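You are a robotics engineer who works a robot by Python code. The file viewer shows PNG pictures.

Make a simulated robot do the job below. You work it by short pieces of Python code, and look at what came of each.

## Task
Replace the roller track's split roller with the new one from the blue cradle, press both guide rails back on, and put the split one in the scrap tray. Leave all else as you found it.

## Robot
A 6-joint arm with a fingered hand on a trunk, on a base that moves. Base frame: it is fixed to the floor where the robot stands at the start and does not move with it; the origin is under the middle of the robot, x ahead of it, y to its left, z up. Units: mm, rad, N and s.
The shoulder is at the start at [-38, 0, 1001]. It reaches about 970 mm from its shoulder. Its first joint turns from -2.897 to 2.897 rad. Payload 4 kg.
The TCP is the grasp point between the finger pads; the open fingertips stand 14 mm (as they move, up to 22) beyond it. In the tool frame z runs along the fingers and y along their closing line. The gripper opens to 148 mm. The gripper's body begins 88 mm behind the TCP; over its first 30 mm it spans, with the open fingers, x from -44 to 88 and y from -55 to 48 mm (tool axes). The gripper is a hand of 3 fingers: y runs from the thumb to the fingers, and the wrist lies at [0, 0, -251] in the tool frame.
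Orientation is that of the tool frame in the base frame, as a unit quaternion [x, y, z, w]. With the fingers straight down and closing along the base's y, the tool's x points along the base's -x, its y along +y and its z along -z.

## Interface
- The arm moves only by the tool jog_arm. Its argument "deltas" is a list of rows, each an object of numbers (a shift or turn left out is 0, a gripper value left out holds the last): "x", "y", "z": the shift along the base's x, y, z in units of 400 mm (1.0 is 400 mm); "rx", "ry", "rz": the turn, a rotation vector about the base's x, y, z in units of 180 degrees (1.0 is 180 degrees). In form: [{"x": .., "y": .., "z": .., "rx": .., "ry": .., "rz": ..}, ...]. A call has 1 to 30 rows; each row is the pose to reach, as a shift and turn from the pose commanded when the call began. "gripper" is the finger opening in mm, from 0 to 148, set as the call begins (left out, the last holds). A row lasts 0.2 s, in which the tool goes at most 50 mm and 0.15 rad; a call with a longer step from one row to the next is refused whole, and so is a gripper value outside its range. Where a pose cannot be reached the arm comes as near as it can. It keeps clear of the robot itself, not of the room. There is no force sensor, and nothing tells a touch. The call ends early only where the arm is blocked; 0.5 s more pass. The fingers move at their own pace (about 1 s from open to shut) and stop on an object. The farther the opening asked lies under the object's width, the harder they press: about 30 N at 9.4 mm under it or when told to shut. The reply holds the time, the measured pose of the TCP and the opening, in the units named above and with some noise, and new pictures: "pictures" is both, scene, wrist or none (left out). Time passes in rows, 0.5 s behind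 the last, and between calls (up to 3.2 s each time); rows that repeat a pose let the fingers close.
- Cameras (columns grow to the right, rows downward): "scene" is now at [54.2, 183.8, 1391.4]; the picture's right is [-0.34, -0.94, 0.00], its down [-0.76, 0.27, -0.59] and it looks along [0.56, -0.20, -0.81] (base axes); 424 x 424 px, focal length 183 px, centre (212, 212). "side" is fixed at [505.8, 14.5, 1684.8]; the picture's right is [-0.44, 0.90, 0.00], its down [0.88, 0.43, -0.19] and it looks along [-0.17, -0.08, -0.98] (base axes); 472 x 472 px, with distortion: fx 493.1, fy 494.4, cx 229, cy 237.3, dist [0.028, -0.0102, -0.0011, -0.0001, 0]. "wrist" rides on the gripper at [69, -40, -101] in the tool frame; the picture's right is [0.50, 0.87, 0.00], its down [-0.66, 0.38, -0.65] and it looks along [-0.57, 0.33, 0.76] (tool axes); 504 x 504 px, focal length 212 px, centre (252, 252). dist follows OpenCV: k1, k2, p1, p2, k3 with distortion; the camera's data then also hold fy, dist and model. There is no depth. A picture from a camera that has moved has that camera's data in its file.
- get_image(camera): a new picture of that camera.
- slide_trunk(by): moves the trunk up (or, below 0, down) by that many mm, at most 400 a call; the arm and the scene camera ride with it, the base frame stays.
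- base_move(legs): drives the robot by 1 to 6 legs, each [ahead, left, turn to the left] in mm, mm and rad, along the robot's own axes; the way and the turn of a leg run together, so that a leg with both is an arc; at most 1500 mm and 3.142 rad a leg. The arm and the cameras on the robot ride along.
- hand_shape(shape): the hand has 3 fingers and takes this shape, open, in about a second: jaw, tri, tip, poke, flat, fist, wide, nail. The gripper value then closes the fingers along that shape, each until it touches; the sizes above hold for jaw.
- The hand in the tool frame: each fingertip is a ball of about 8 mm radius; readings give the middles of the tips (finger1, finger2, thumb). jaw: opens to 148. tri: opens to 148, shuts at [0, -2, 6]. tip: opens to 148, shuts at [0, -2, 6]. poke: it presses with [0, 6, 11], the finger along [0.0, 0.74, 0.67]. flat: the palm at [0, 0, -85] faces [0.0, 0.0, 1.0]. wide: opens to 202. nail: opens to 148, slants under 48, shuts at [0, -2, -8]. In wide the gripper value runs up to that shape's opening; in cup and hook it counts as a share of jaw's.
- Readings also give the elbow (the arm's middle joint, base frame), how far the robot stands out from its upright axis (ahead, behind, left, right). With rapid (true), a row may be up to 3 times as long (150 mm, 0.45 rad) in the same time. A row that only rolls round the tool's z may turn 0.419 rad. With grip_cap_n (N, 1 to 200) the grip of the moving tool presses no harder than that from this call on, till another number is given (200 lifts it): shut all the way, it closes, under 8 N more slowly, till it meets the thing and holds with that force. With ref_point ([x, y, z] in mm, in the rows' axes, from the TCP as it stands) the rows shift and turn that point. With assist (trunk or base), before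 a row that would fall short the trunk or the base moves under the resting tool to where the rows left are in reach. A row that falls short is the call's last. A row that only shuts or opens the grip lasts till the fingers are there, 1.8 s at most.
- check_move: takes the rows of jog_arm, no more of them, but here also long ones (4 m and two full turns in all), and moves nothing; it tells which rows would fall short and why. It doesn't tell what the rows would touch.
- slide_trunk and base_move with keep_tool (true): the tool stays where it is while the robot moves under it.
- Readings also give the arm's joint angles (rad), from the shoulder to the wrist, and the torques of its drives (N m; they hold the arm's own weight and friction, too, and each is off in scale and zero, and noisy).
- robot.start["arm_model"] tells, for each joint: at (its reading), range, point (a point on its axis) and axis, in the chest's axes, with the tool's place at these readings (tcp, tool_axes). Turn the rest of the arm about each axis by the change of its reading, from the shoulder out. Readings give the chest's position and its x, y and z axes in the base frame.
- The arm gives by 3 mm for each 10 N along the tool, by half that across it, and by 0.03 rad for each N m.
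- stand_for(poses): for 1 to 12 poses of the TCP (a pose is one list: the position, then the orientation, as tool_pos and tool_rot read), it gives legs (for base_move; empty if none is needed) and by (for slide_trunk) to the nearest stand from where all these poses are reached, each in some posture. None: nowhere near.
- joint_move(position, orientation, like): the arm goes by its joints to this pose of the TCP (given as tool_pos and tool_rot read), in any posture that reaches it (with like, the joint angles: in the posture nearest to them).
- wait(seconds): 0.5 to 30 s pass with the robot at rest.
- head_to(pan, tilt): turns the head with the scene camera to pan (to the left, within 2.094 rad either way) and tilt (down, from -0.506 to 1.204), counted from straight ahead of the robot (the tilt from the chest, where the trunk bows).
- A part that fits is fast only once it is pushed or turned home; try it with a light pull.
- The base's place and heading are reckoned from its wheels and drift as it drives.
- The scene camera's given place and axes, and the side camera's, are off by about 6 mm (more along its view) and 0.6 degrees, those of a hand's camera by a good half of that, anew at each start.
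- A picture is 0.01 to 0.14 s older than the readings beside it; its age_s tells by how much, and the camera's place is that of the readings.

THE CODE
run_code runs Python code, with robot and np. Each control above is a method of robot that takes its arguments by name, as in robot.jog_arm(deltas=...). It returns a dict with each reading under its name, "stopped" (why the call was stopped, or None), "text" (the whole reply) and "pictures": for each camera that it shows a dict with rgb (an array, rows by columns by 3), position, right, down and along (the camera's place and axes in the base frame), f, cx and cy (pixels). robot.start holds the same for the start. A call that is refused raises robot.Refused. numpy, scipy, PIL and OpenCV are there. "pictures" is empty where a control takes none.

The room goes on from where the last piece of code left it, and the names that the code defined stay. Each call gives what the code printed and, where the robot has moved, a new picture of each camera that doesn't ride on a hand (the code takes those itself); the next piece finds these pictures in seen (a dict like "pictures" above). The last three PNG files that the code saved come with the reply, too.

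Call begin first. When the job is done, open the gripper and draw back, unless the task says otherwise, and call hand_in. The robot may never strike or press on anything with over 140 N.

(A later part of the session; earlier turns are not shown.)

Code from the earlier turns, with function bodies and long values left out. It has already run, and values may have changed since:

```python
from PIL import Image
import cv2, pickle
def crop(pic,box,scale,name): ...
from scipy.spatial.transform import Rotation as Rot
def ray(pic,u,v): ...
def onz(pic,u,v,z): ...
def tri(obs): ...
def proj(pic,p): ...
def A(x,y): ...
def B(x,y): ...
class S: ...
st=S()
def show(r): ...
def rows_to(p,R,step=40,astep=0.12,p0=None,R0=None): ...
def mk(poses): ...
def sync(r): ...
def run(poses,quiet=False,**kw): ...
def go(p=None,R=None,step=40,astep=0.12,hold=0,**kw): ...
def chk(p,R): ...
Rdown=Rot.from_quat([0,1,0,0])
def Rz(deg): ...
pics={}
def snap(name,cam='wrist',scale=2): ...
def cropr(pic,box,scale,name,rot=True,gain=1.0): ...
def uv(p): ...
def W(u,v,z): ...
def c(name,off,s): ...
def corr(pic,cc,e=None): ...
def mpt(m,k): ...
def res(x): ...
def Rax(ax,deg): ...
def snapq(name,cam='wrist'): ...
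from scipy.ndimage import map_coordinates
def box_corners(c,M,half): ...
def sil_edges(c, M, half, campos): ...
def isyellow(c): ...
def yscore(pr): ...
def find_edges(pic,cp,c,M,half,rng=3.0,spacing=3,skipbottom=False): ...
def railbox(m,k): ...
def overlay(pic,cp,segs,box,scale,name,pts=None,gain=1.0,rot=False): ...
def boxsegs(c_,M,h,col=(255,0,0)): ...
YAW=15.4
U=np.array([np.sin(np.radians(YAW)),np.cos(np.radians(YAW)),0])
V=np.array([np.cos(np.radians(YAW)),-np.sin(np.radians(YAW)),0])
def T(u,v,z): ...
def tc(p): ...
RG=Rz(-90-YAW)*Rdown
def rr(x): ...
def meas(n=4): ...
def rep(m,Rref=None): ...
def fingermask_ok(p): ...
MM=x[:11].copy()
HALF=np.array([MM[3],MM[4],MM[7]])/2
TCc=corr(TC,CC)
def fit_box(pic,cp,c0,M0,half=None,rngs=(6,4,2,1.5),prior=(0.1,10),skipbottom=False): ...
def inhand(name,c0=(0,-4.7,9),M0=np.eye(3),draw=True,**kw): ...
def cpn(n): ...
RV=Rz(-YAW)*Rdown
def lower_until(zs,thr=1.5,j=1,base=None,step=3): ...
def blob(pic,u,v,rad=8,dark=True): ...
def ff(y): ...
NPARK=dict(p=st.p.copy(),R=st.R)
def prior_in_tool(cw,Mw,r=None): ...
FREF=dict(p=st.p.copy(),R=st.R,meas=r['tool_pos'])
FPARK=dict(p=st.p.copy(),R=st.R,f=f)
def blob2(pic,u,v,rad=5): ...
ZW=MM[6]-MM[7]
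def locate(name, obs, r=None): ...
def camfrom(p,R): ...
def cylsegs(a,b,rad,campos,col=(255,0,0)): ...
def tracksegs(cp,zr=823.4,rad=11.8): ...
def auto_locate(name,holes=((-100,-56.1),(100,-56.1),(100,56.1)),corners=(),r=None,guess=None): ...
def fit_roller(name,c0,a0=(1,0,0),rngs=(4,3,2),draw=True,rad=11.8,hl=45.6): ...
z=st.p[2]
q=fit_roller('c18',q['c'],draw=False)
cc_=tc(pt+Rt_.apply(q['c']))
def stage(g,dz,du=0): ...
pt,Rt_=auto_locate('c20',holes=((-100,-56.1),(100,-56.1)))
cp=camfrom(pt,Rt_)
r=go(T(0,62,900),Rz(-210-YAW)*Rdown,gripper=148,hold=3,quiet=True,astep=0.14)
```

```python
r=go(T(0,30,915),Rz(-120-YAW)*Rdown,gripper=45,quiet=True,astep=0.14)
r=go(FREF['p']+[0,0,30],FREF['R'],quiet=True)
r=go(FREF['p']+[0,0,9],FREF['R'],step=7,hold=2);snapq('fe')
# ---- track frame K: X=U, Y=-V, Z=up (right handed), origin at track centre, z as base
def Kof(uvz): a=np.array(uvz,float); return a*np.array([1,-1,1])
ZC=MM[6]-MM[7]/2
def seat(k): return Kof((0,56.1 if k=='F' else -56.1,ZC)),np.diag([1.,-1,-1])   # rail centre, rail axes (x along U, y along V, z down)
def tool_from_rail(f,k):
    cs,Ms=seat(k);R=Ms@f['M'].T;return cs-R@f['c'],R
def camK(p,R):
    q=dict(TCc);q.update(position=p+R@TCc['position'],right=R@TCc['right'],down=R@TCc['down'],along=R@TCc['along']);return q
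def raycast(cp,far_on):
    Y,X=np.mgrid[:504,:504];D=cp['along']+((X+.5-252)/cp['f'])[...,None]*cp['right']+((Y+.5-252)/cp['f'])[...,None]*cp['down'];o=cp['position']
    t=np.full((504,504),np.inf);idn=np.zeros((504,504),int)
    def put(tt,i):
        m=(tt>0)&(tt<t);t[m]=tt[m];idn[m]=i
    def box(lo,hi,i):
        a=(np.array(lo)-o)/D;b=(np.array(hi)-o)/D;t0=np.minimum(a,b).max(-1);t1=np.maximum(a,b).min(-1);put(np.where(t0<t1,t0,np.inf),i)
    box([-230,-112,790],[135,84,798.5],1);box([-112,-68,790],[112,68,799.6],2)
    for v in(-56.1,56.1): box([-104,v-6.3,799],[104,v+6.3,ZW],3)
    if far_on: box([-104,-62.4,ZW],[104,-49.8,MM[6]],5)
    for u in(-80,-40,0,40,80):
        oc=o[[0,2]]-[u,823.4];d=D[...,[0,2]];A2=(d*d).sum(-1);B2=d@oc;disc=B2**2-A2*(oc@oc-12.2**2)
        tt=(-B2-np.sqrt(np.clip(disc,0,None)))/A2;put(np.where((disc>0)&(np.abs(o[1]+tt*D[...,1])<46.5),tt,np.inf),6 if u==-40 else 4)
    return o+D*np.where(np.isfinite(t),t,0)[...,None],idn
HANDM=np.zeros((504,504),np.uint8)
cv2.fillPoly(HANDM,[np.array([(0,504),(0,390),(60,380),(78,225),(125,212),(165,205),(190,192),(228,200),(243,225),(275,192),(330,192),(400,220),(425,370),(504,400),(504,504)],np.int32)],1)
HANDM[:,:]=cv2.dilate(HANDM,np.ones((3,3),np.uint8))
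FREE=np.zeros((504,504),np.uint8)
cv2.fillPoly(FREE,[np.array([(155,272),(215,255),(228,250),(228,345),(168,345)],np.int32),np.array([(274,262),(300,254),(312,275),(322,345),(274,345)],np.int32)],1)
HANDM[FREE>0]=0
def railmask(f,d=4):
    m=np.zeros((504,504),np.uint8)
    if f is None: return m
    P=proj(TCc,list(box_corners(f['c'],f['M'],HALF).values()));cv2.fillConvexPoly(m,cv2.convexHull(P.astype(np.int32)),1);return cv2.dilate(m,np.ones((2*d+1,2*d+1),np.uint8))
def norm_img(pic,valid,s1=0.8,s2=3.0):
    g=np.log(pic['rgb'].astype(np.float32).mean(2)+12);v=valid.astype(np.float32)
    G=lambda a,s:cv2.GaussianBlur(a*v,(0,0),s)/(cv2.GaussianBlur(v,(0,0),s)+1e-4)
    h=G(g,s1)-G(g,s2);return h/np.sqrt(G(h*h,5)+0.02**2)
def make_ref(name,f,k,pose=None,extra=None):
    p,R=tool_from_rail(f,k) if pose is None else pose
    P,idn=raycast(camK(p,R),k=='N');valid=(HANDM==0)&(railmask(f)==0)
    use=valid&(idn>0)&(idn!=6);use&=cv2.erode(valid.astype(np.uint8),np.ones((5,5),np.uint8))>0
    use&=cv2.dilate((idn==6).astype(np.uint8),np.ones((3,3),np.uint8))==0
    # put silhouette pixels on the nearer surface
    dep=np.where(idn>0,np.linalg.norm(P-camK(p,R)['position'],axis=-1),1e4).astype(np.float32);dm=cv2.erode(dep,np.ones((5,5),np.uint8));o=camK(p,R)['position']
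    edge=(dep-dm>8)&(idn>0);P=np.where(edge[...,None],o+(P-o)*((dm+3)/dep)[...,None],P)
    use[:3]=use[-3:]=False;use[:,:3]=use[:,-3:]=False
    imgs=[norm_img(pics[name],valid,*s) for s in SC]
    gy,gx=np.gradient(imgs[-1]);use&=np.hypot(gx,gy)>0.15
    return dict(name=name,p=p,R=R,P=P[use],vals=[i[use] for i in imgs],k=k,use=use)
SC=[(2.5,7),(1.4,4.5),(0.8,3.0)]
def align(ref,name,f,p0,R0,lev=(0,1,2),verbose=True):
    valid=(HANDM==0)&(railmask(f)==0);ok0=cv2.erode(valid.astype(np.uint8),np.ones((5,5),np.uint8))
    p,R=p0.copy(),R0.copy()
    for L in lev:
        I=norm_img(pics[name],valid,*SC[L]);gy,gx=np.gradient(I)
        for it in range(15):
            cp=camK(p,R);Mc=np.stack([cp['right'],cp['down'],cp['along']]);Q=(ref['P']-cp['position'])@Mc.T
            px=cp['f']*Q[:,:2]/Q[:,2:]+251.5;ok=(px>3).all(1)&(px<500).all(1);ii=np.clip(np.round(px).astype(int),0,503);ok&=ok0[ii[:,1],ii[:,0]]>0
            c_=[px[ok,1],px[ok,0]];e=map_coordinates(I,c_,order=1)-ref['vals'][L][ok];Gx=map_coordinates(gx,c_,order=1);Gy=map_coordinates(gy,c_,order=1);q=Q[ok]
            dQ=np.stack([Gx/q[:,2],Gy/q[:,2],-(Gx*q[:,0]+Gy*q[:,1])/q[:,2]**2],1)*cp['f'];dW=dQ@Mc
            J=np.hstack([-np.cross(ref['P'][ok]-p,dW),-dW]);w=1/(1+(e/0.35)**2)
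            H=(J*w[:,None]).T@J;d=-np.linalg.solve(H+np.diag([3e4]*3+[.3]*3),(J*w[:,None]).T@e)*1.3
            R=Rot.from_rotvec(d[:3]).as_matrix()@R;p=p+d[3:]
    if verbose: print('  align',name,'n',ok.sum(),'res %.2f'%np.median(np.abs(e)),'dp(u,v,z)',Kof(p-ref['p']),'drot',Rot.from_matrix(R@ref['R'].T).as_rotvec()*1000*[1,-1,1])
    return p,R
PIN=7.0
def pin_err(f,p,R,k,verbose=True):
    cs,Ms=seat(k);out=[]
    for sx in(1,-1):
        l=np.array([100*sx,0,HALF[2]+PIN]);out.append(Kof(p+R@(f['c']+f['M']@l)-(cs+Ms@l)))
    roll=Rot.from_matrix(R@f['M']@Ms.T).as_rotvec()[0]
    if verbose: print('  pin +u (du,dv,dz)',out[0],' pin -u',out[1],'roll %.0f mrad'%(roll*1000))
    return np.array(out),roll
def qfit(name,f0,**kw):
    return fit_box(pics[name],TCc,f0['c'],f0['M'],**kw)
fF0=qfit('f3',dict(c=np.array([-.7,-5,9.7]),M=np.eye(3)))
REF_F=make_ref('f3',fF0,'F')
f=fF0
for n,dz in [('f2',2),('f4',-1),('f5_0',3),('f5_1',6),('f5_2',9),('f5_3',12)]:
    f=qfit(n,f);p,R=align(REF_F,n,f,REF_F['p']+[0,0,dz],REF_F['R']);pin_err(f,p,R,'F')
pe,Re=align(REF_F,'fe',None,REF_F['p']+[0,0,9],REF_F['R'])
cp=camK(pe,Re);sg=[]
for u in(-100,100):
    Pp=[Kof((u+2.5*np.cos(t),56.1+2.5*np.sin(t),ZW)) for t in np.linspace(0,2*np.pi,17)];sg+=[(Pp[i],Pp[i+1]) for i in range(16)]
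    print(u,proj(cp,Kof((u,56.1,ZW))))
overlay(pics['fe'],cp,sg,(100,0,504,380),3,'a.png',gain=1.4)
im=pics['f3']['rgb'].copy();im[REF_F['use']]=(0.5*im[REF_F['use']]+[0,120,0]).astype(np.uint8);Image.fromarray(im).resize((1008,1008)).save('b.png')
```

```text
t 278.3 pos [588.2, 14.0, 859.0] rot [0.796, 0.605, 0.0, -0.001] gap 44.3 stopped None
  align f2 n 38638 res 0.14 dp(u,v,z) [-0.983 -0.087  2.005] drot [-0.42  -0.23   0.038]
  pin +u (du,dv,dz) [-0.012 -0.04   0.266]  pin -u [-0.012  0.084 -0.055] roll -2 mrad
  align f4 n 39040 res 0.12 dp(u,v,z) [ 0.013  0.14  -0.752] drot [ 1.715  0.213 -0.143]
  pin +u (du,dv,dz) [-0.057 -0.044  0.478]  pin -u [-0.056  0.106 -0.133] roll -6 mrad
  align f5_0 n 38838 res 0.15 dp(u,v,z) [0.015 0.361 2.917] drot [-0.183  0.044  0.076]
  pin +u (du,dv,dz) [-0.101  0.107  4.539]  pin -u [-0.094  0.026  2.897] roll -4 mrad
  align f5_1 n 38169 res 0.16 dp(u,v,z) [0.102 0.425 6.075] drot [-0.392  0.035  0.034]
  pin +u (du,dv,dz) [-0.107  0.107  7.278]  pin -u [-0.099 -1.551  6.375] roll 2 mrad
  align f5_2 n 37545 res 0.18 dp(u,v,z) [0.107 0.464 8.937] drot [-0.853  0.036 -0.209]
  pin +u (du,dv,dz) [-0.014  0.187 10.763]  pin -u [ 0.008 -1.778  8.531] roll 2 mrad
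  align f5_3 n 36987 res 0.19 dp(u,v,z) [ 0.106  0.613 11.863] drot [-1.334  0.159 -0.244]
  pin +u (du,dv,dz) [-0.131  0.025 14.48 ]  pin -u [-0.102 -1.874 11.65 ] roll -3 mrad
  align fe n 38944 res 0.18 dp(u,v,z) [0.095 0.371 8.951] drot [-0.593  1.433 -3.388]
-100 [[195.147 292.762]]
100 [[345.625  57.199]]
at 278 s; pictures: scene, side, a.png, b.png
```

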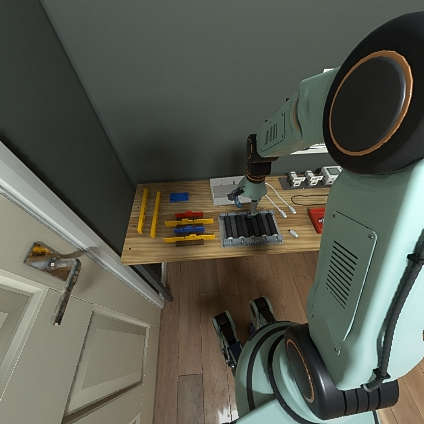

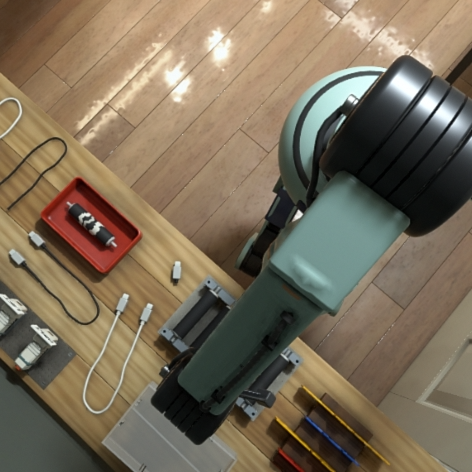

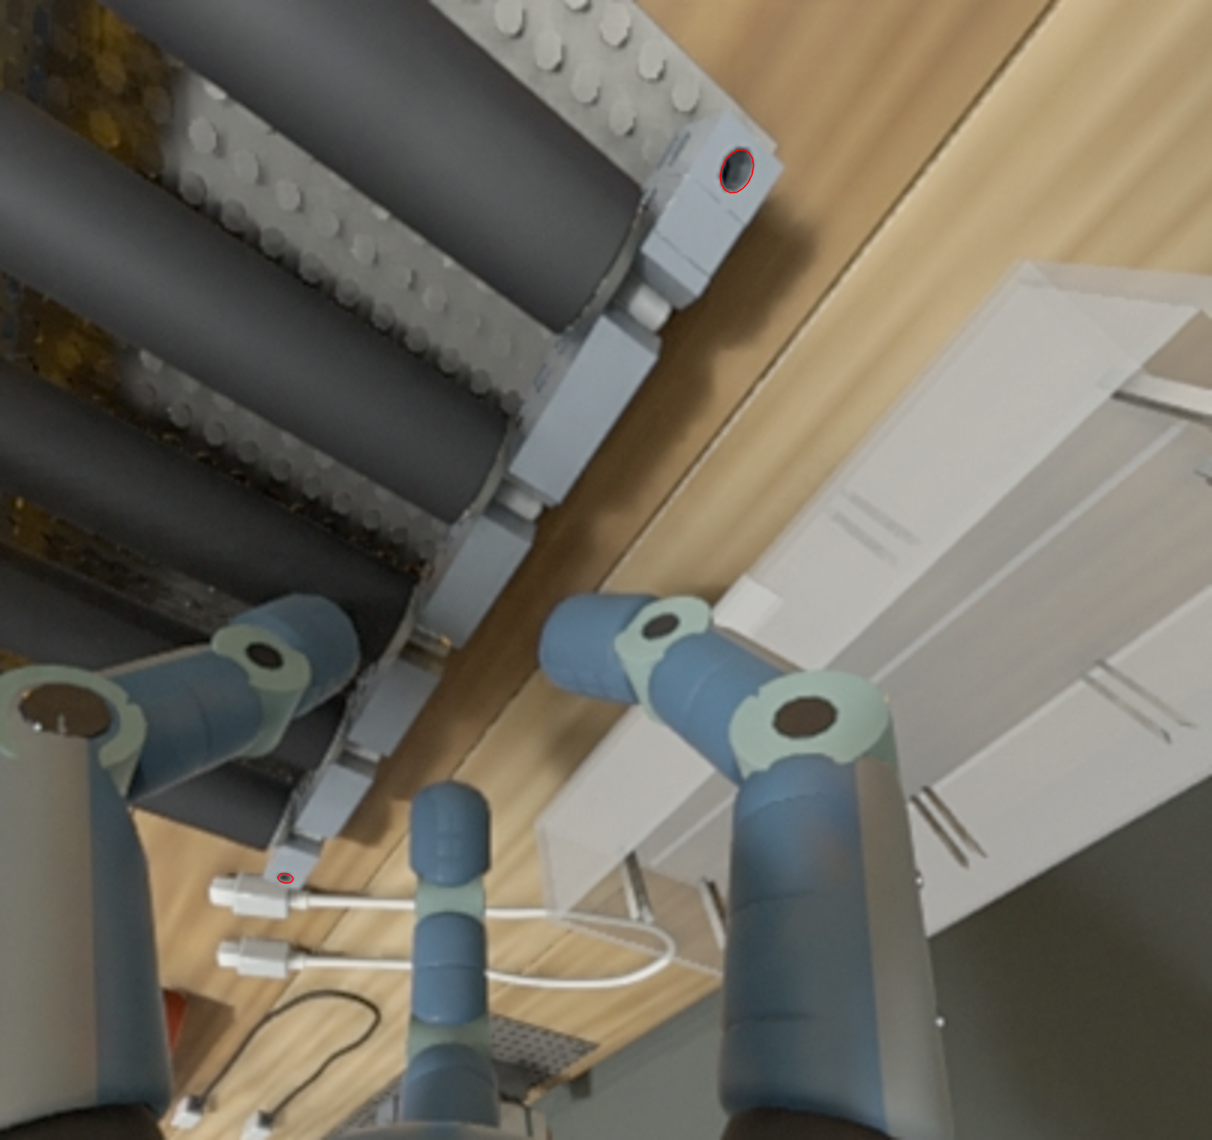

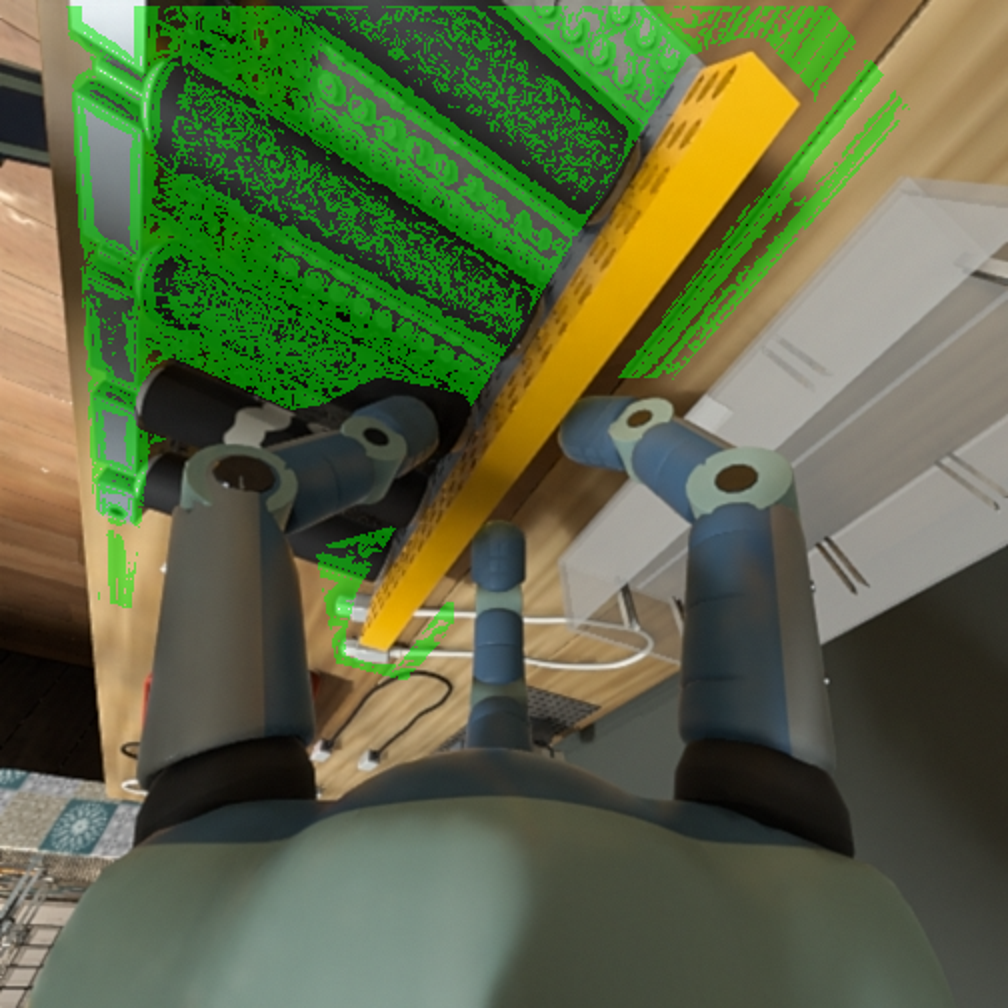

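```python
r=go(T(0,50,920),RG,quiet=True)
r=go(T(190,40,920),RG,quiet=True)
r=go(T(340,80,915),Rz(-30-YAW)*Rdown,quiet=True,gripper=42)
Rp=Rot.from_rotvec([0,0,-0.024])*FPARK['R'];pp=FPARK['p']+FPARK['R'].apply([-0.5,-1.6,0])
r=go(pp+[0,0,70],Rp,quiet=True)
r=go(pp+[0,0,25],Rp,step=15,hold=2)
snapq('g1')
pics['g1b']=dict(pics['g1'],rgb=np.clip(pics['g1']['rgb']*np.linspace(1,2.6,504)[:,None,None],0,255).astype(np.uint8))
f=inhand('g1b',c0=(0,-5.5,35),rngs=(5,4,3,2,1.5),prior=(0.02,2))
```

```text
t 285.7 pos [711.6, 349.1, 852.4] rot [0.147, 0.989, -0.001, -0.002] gap 42.0 stopped None
g1b rail in tool [-0.198 -5.933 34.998] rot mrad [ -1.945 -23.817   0.058] n 302 res 0.11 sd [3.47  4.087 1.14 ] [0.146 0.084 0.327]
at 286 s; pictures: scene, side, g1b.png
```

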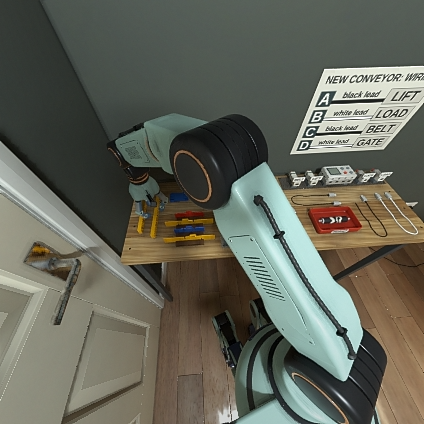

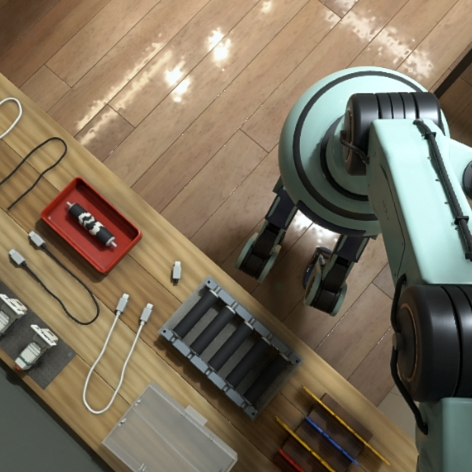

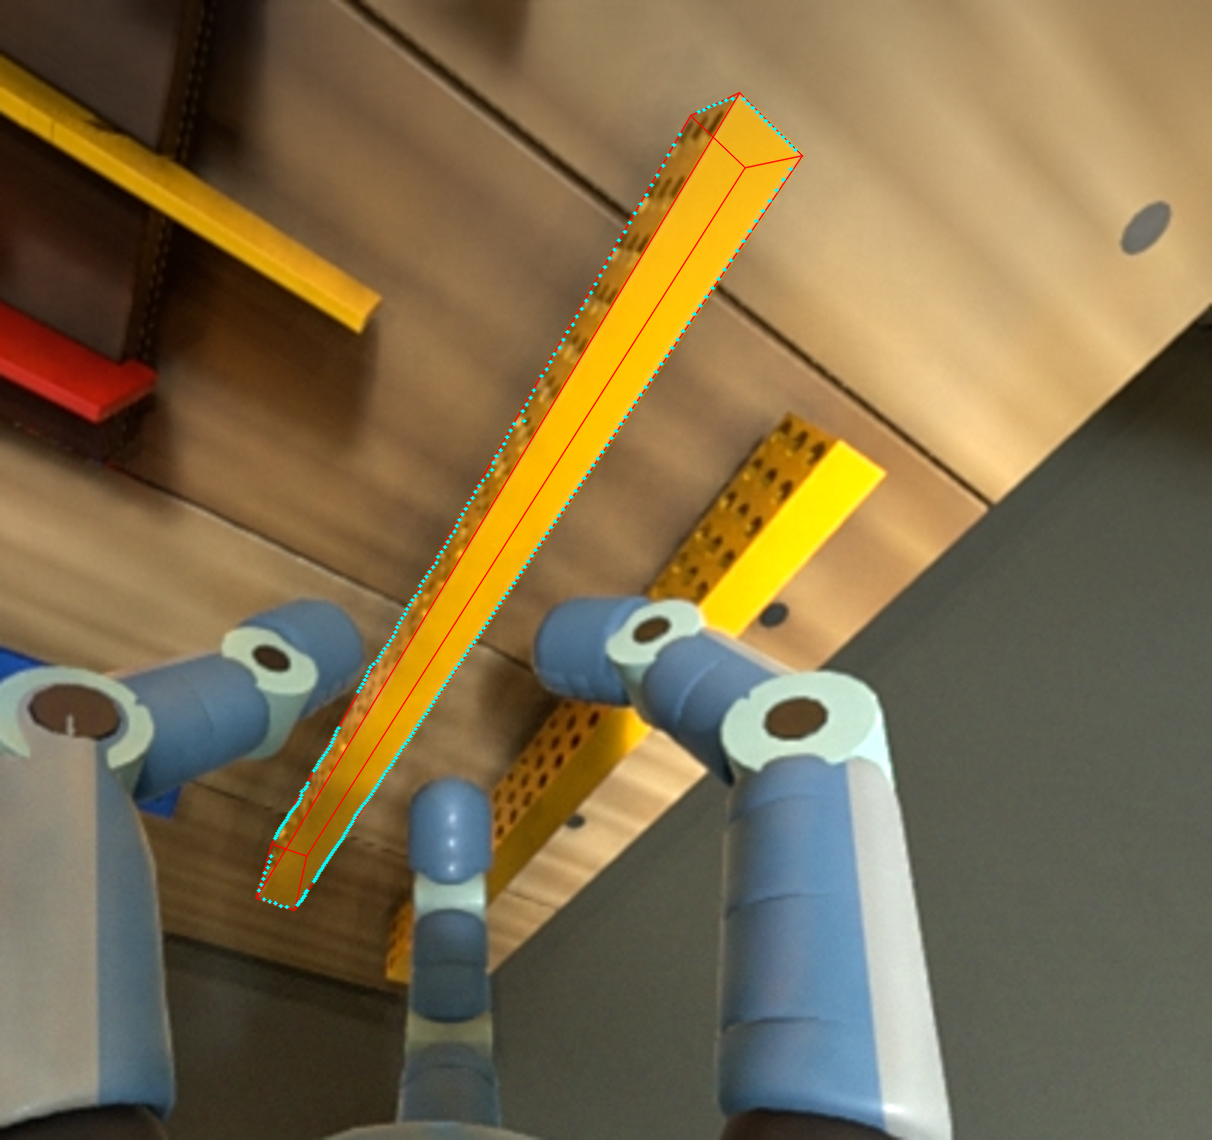

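```python
def bright(n):
    pics[n+'b']=dict(pics[n],rgb=np.clip(pics[n]['rgb']*np.linspace(1,2.6,504)[:,None,None],0,255).astype(np.uint8));return n+'b'
for n in('n10','n11','n12'): fn=inhand(bright(n),c0=(0.8,-5.6,10.2),M0=Rot.from_rotvec([-.02,0,-.016]).as_matrix(),rngs=(4,3,2,1.5),prior=(0.03,2),draw=False);print(pics[n].get('r',{}).get('tool_rot'))
NPARK['f']=fn
for n in('f7','f8','f10'): fn=inhand(bright(n),c0=(-.5,-6.6,10.2),M0=Rot.from_rotvec([.01,0,.026]).as_matrix(),rngs=(4,3,2,1.5),prior=(0.03,2),draw=False);print(pics[n]['r']['tool_rot'])
```

```text
n10b rail in tool [ 1.459 -5.686 10.468] rot mrad [ -2.027 -20.512 -11.056] n 322 res 0.11 sd [2.977 2.511 0.829] [0.12  0.066 0.212]
None
n11b rail in tool [ 1.486 -5.6    9.559] rot mrad [  0.786 -22.855 -10.646] n 349 res 0.12 sd [2.911 2.439 0.83 ] [0.12  0.065 0.209]
None
n12b rail in tool [ 1.32  -5.604  9.331] rot mrad [ -0.521 -19.099 -12.009] n 363 res 0.12 sd [2.843 2.343 0.782] [0.115 0.066 0.209]
[0.135, 0.991, -0.001, 0.0]
f7b rail in tool [-0.574 -6.793  9.879] rot mrad [21.522 -1.285 31.076] n 287 res 0.14 sd [3.669 2.613 0.991] [0.124 0.081 0.228]
[0.134, 0.991, -0.003, 0.003]
f8b rail in tool [-0.651 -6.763  9.553] rot mrad [ 21.574 -17.112  28.85 ] n 318 res 0.13 sd [3.332 2.486 0.928] [0.121 0.076 0.219]
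[0.134, 0.991, -0.002, -0.001]
f10b rail in tool [-0.528 -7.263  9.714] rot mrad [  5.207 -23.482  26.725] n 365 res 0.11 sd [2.917 2.406 0.822] [0.118 0.072 0.213]
[0.134, 0.991, -0.001, -0.003]
at 286 s; pictures: none, as the robot has not moved
```

```python
r=go(st.p+st.R.apply([-0.2,-0.5,0])+[0,0,-26.4],step=6,hold=2,quiet=True)
snapq('g2');f=inhand(bright('g2'),c0=(0,-5.5,8.7),M0=f['M'],rngs=(4,3,2,1.5),prior=(0.03,2),draw=False)
r=go(gripper=26,hold=2,quiet=True);print(r['fingertips'])
r=go(gripper=0,hold=3,quiet=True);print(r['fingertips'],r['joint torques'])
r=go(st.p+[0,0,10],step=3,hold=2,quiet=True);print(r['fingertips'])
snapq('g3');f=inhand(bright('g3'),c0=f['c'],M0=f['M'],rngs=(5,4,3,2,1.5),prior=(0.03,2))
```

```text
g2b rail in tool [-0.158 -5.889  8.222] rot mrad [ -4.595 -19.89   -1.421] n 369 res 0.12 sd [2.939 2.379 0.833] [0.114 0.068 0.211]
[[12.1, 7.1, 4.5], [-14.0, 8.3, 3.9], [0.1, -17.5, 4.8]]
[[5.9, 7.8, 1.6], [-5.6, 8.2, 1.0], [0.2, -14.5, 5.0]] [-2.16, -22.8, 0.35, -6.88, 0.0, 0.18, 0.07]
[[5.9, 7.8, 1.6], [-5.6, 8.2, 1.0], [0.2, -14.5, 5.0]]
g3b rail in tool [-0.62  -4.182  7.35 ] rot mrad [-23.584 -42.378 -13.876] n 333 res 0.12 sd [2.986 2.505 0.887] [0.12  0.07  0.223]
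at 291 s; pictures: scene, side, g3b.png
```

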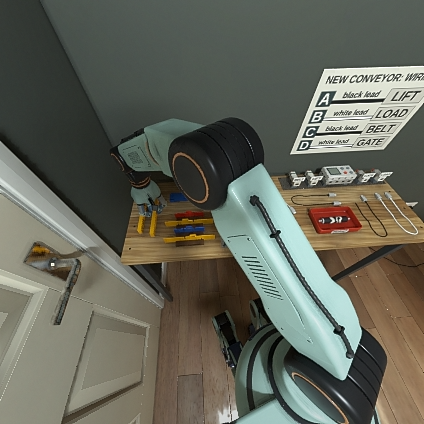

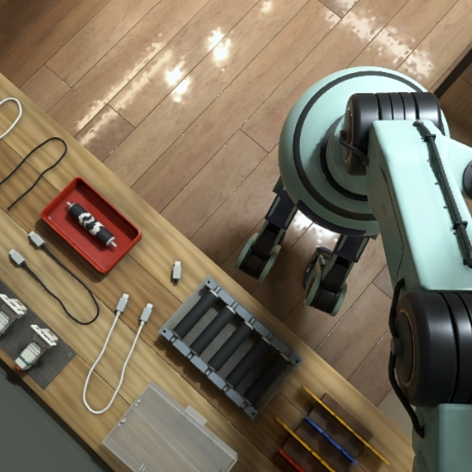

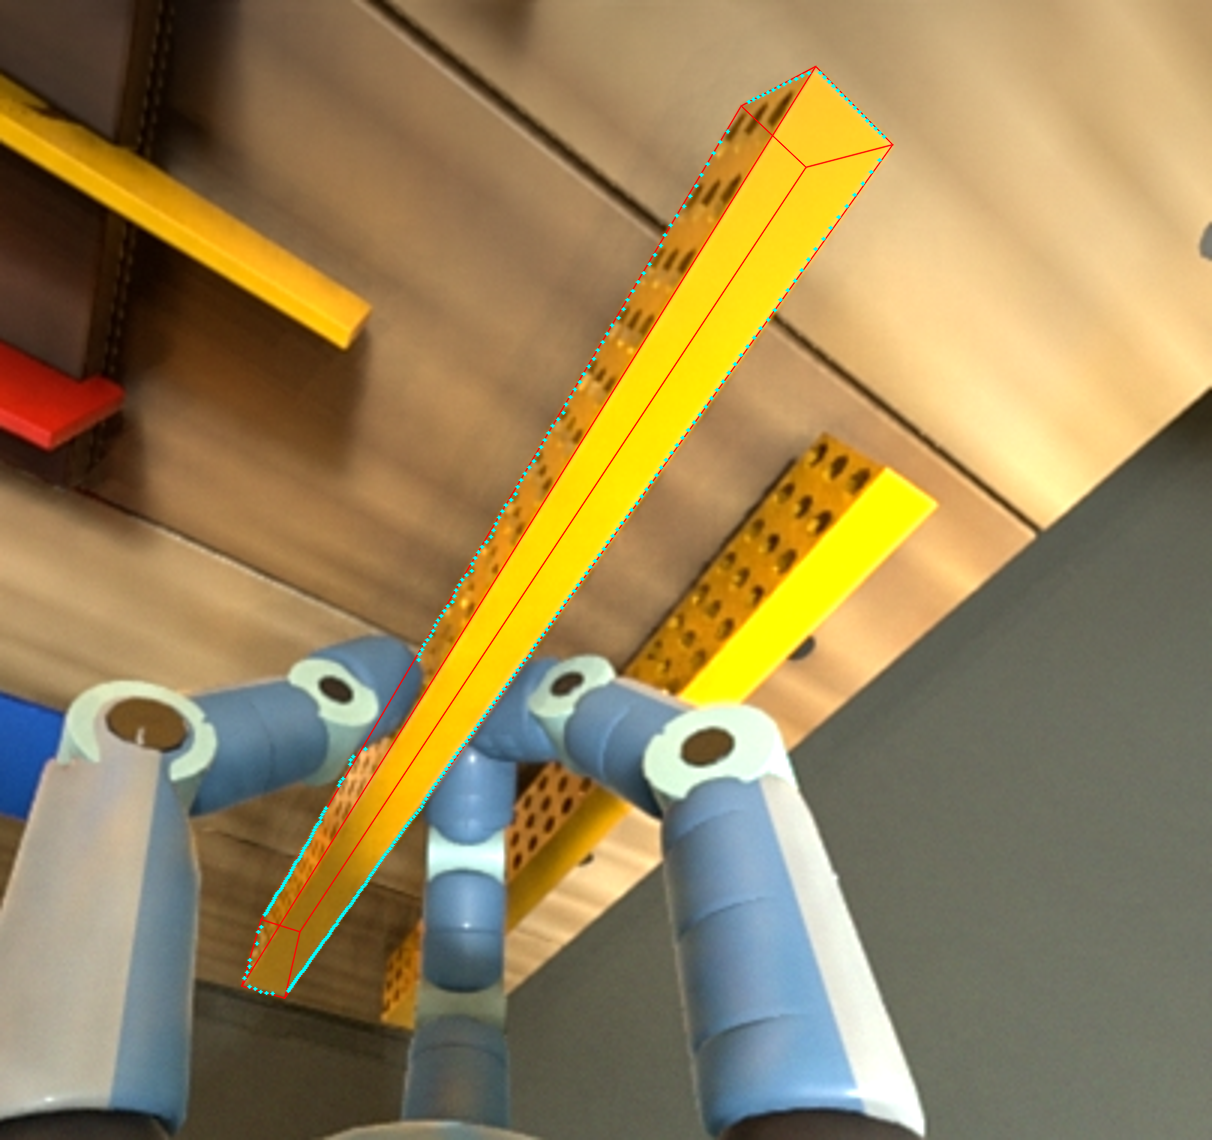

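```python
KB=np.stack([U,-V,[0,0,1.]],1)   # K axes in base
def hand_for(f,k,dz,ref,refpose):
    # commanded base pose that puts the held rail dz above its seat, by way of the pose at which the reference was taken
    p,R=tool_from_rail(f,k);p=p+[0,0,dz]
    return refpose['p']+KB@(p-ref['p']),Rot.from_matrix(KB@R@ref['R'].T@KB.T)*refpose['R']
r=go(st.p+[0,0,20],step=8,quiet=True)
p=st.p.copy();p[2]=915
ps=rows_to(p,st.R,step=15)
ps+=rows_to(T(340,80,918),Rz(-30-YAW)*Rdown,step=20,astep=0.12,p0=ps[-1][0],R0=ps[-1][1])
ps+=rows_to(T(190,40,920),RG,step=25,astep=0.12,p0=ps[-1][0],R0=ps[-1][1])
ps+=rows_to(T(0,58,915),RG,step=25,p0=ps[-1][0],R0=ps[-1][1])
r=run(ps,quiet=True)
snapq('g4');f=inhand('g4',c0=f['c'],M0=f['M'],rngs=(5,4,3,2,1.5),prior=(0.05,3),draw=False)
ph,Rh=hand_for(f,'F',20,REF_F,FREF)
r=go(ph,Rh,step=10,hold=2);print(r['fingertips'])
def guessK(ref,refpose):
    return ref['p']+KB.T@(st.p-refpose['p']),KB.T@(st.R*refpose['R'].inv()).as_matrix()@KB@ref['R']
def look(name,k,ref,refpose,draw=False):
    global f
    snapq(name);f=inhand(name,c0=f['c'],M0=f['M'],rngs=(4,3,2,1.5),prior=(0.05,3),draw=draw)
    p,R=align(ref,name,f,*guessK(ref,refpose));e,roll=pin_err(f,p,R,k)
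    return dict(p=p,R=R,e=e,roll=roll,f=f)
L=look('g5','F',REF_F,FREF,draw=True)
```

```text
g4 rail in tool [-1.015 -4.423  6.906] rot mrad [-24.498 -32.75  -20.308] n 341 res 0.24 sd [3.396 2.579 0.962] [0.122 0.071 0.229]
t 299.4 pos [586.6, 13.4, 867.3] rot [0.804, 0.594, 0.003, -0.019] gap 20.5 stopped None
[[5.9, 7.8, 1.6], [-4.1, 7.3, 0.4], [0.2, -14.5, 5.0]]
g5 rail in tool [-1.345 -4.471  6.189] rot mrad [-33.488 -24.255 -23.838] n 340 res 0.15 sd [3.054 2.467 0.85 ] [0.115 0.074 0.231]
  align g5 n 35758 res 0.24 dp(u,v,z) [-0.837 -0.397 16.855] drot [ 20.439  26.656 -30.928]
  pin +u (du,dv,dz) [-1.072  0.416 21.328]  pin -u [-1.063  0.056 19.504] roll -9 mrad
at 299 s; pictures: scene, side, g5.png
```

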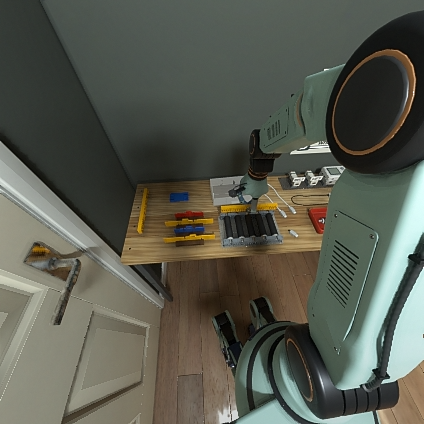

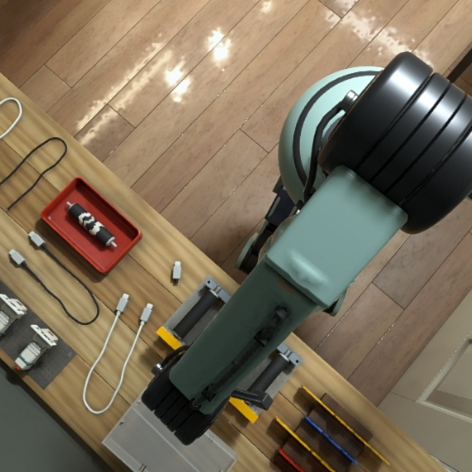

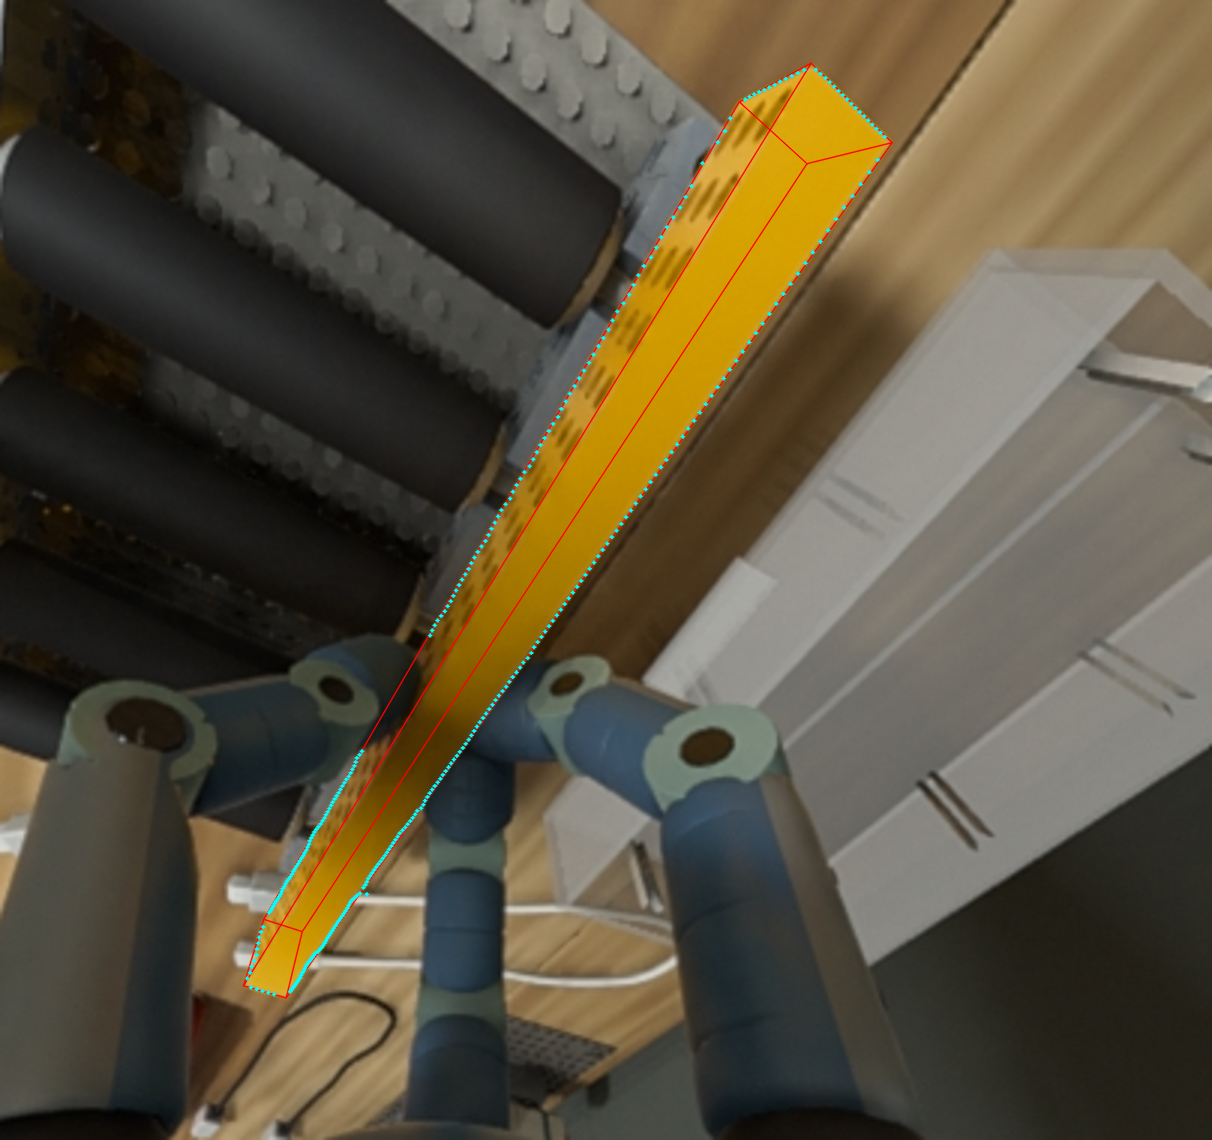

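```python
def servo(L,k,dz,tilt=0.0,gain=1.0,fixroll=True,fixpitch=True,off=(0,0),step=3,hold=1):
    e=L['e'];m=e.mean(0)
    t=np.array([-(m[0]-off[0])*gain,-(m[1]-off[1])*gain,dz-m[2]])
    yaw=(e[0,1]-e[1,1])/200*gain            # +u end too far in +v -> turn left about z
    pit=((e[0,2]-e[1,2])-tilt)/200 if fixpitch else 0   # +u end too high
    rv=np.array([-L['roll']*0.7 if fixroll else 0,pit,yaw])     # K axes: about +Y lowers the +X end
    Rk=Rot.from_rotvec(rv).as_matrix()
    piv=L['p']+L['R']@(L['f']['c']+L['f']['M']@np.array([0,0,HALF[2]+PIN]))
    dpk=Kof(t)+(Rk-np.eye(3))@(L['p']-piv)
    return go(st.p+KB@dpk,Rot.from_rotvec(KB@rv)*st.R,step=step,hold=hold,quiet=True)
r=servo(L,'F',12);print(r['joint torques'])
L=look('g6','F',REF_F,FREF)
r=servo(L,'F',11);print(r['joint torques'])
L=look('g7','F',REF_F,FREF)
```

```text
[0.5, -15.27, 0.25, -6.32, 0.05, 0.12, 0.03]
g6 rail in tool [-1.428 -4.538  6.047] rot mrad [-31.164 -22.166 -24.04 ] n 339 res 0.14 sd [3.125 2.47  0.849] [0.115 0.074 0.232]
  align g6 n 37147 res 0.20 dp(u,v,z) [ 1.316 -1.018  8.429] drot [ 22.661  19.654 -30.712]
  pin +u (du,dv,dz) [ 0.866 -0.423 12.575]  pin -u [ 0.868 -0.68  11.722] roll -4 mrad
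[0.06, -16.15, 0.32, -5.63, -0.02, 0.21, 0.05]
g7 rail in tool [-1.479 -4.555  5.976] rot mrad [-32.53  -20.903 -24.518] n 339 res 0.15 sd [3.167 2.489 0.852] [0.116 0.076 0.24 ]
  align g7 n 37648 res 0.19 dp(u,v,z) [0.088 0.189 7.204] drot [ 31.156  11.751 -31.616]
  pin +u (du,dv,dz) [-0.579  0.612 10.817]  pin -u [-0.578  0.295 11.272] roll 3 mrad
at 301 s; pictures: scene, side
```

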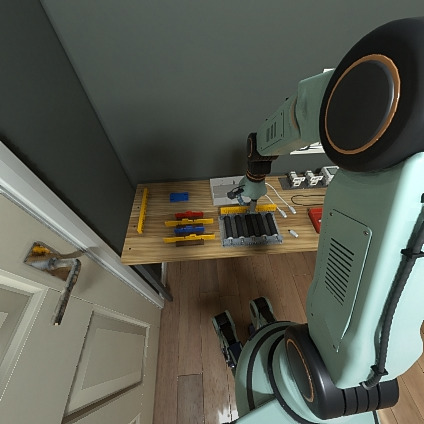

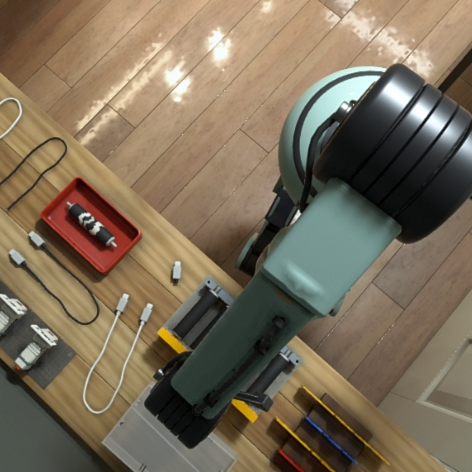

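```python
def look(name,k,ref,refpose,draw=False,lev=(0,1,2)):
    global f
    snapq(name);f=fit_box(pics[name],TCc,f['c'],f['M'],rngs=(3,2,1.5),prior=(0.05,3))
    p,R=align(ref,name,f,*guessK(ref,refpose),verbose=False,lev=lev);e,roll=pin_err(f,p,R,k,verbose=False)
    t=st.last['joint torques']
    print('cmd',tc(st.p).round(2),'+u',e[0].round(2),'-u',e[1].round(2),'roll %.0f'%(roll*1e3),'| hand',f['c'].round(1),(Rot.from_matrix(f['M']).as_rotvec()*1e3).round(0),'| tau',t[0],t[1],t[3],t[4],t[5],t[6])
    if draw: overlay(pics[name],TCc,boxsegs(f['c'],f['M'],HALF),(100,0,504,380),3,name+'.png',pts=f['pts'])
    return dict(p=p,R=R,e=e,roll=roll,f=f)
for dz in (10.5,10,9.3,8.6,8):
    servo(L,'F',dz,gain=0.45,fixroll=False,fixpitch=False);L=look('g8','F',REF_F,FREF)
```

```text
cmd [  3.29  61.14 858.58] +u [-0.65  0.42 10.88] -u [-0.65  0.18 11.4 ] roll 2 | hand [-1.5 -4.6  6. ] [-33. -21. -24.] | tau 0.29 -15.95 -5.99 0.04 0.22 0.05
cmd [  3.58  61.   857.44] +u [0.12 0.45 8.65] -u [0.12 0.14 9.63] roll 8 | hand [-1.4 -4.5  6.2] [-28. -23. -24.] | tau 0.5 -15.47 -5.69 0.11 0.12 0.03
cmd [  3.53  60.87 857.6 ] +u [ 0.02 -1.3   9.73] -u [ 0.03  0.28 10.3 ] roll 4 | hand [-1.5 -4.6  6. ] [-32. -21. -24.] | tau 0.28 -15.33 -6.07 0.04 0.21 0.09
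cmd [  3.5   61.1  856.18] +u [0.17 0.   7.66] -u [ 0.18 -0.28  8.57] roll 11 | hand [-1.3 -4.4  6.5] [-26. -23. -24.] | tau 0.24 -15.67 -5.72 0.06 0.13 0.1
cmd [  3.43  61.16 856.06] +u [0.17 0.02 7.77] -u [ 0.17 -0.23  8.51] roll 11 | hand [-1.3 -4.4  6.5] [-26. -22. -24.] | tau 0.09 -15.97 -5.92 0.04 0.18 0.05
at 304 s; pictures: scene, side
```

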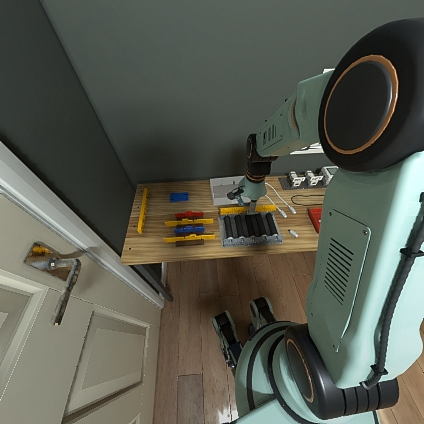

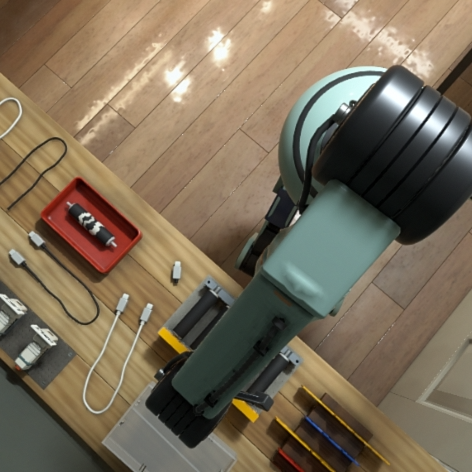

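```python
for i in range(3):
    go(st.p+[0,0,-1.5],step=1.5,hold=1,quiet=True);L=look('g9','F',REF_F,FREF)
    if st.last['joint torques'][1]>-13 or abs(L['e'][0,2]-L['e'][1,2])>3.5: break
```

```text
cmd [  3.43  61.16 854.56] +u [ 0.25 -0.03  5.87] -u [ 0.25 -0.23  6.05] roll 12 | hand [-1.3 -4.4  6.6] [-24. -19. -24.] | tau 0.21 -15.74 -5.63 0.12 0.16 0.03
cmd [  3.43  61.16 853.06] +u [ 0.12 -0.1   4.82] -u [ 0.12 -0.13  5.31] roll 9 | hand [-1.4 -4.4  6.4] [-28. -21. -25.] | tau -0.09 -15.43 -5.75 0.02 0.17 0.08
cmd [  3.43  61.16 851.56] +u [ 0.06 -0.07  3.77] -u [ 0.06 -0.13  4.21] roll 7 | hand [-1.4 -4.4  6.3] [-30. -21. -25.] | tau 0.06 -15.8 -5.77 0.06 0.24 0.07
at 306 s; pictures: scene, side
```

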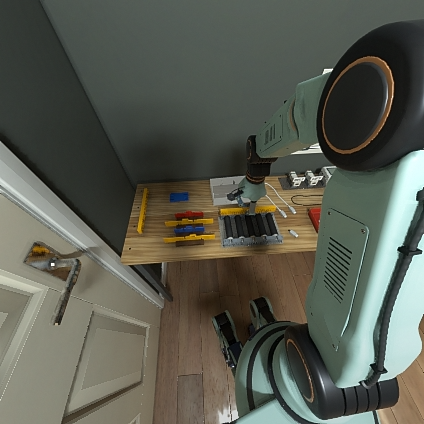

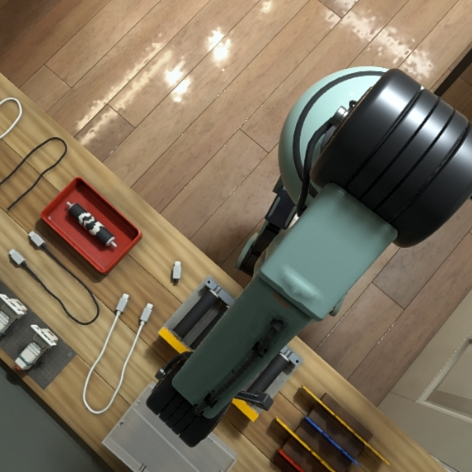

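```python
for i in range(4):
    go(st.p+[0,0,-1.3],step=1.5,hold=1,quiet=True);L=look('g10','F',REF_F,FREF)
    if st.last['joint torques'][1]>-12.5 or abs(L['e'][0,2]-L['e'][1,2])>3.5: break
print(st.last['fingertips'])
L=look('g10','F',REF_F,FREF,draw=True)
```

```text
cmd [  3.43  61.16 850.26] +u [ 0.11 -0.02  1.56] -u [0.11 0.13 2.08] roll 7 | hand [-1.3 -4.4  6.3] [-30. -21. -26.] | tau 0.2 -15.88 -5.63 0.11 0.15 0.04
cmd [  3.43  61.16 848.96] +u [ 0.01 -0.03  0.8 ] -u [0.01 0.02 1.53] roll 5 | hand [-1.4 -4.4  6.1] [-32. -22. -25.] | tau 0.12 -16.09 -5.93 0.04 0.29 0.09
cmd [  3.43  61.16 847.66] +u [-0.02 -0.06  0.99] -u [-0.02 -0.02  1.44] roll 4 | hand [-1.5 -4.4  5.9] [-34. -21. -26.] | tau 0.18 -14.25 -5.45 0.03 0.21 0.09
cmd [  3.43  61.16 846.36] +u [-0.03 -0.12  0.99] -u [-0.03 -0.17  1.24] roll 8 | hand [-1.5 -4.4  5.9] [-30. -20. -25.] | tau 0.16 -13.23 -4.76 0.03 0.13 0.08
[[5.9, 7.8, 1.6], [-4.1, 7.3, 0.4], [0.2, -14.5, 5.0]]
cmd [  3.43  61.16 846.36] +u [ 0.   -0.06  0.78] -u [ 0.   -0.17  1.25] roll 7 | hand [-1.4 -4.3  6. ] [-31. -21. -25.] | tau 0.16 -13.23 -4.76 0.03 0.13 0.08
at 308 s; pictures: scene, side, g10.png
```

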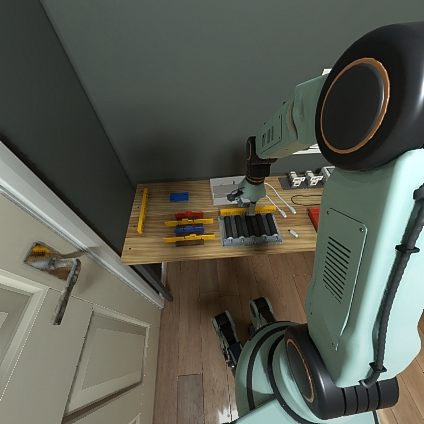

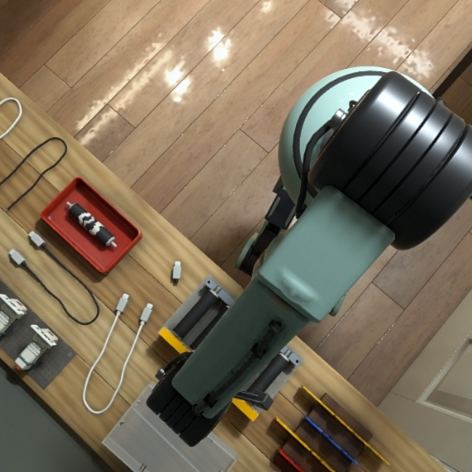

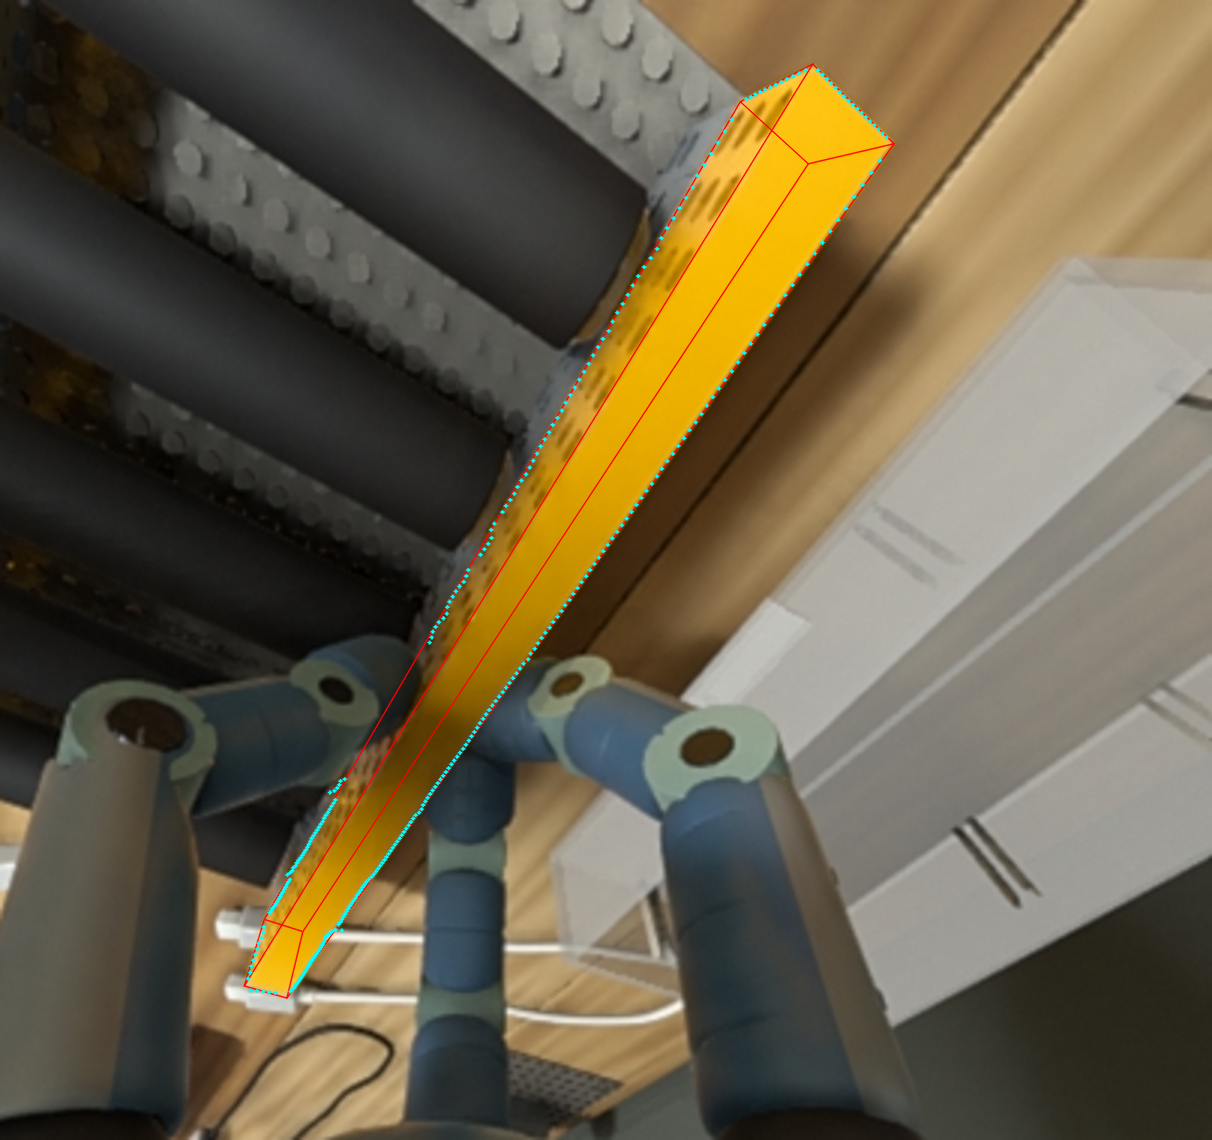

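```python
go(st.p+[0,0,2.0],hold=1,quiet=True)
r=go(gripper=45,hold=3,quiet=True);print(r['fingertips'])
r=go(FREF['p']+[0,0,1.5],FREF['R'],step=2,astep=0.02,hold=2,quiet=True)
f=dict(c=np.array([-.7,-5,10.2]),M=np.eye(3))
L=look('g11','F',REF_F,FREF)
r=go(FREF['p']+[0,0,30],FREF['R'],step=10,quiet=True)
r=go(gripper=0,hold=4,quiet=True);print(r['fingertips'])
# vision offset: where the commanded pose really is, relative to the far rail's centre
print('ref tool (u,v,z)',Kof(REF_F['p']),'cmd',tc(FREF['p']))
```

```text
[[25.9, 14.9, 5.7], [-25.9, 14.9, 6.0], [-0.7, -34.1, 6.8]]
cmd [  2.4  61.3 853.1] +u [0.11 0.06 0.28] -u [ 0.11  0.25 -0.17] roll -3 | hand [-0.8 -5.5 10.9] [-7. -3. -1.] | tau 0.34 -15.29 -5.91 0.03 0.21 0.08
[[5.0, 3.5, 6.1], [-5.7, 3.5, 5.8], [-0.3, -5.5, 5.0]]
ref tool (u,v,z) [  0.623  61.215 850.644] cmd [  2.4  61.3 851.6]
at 315 s; pictures: scene, side
```

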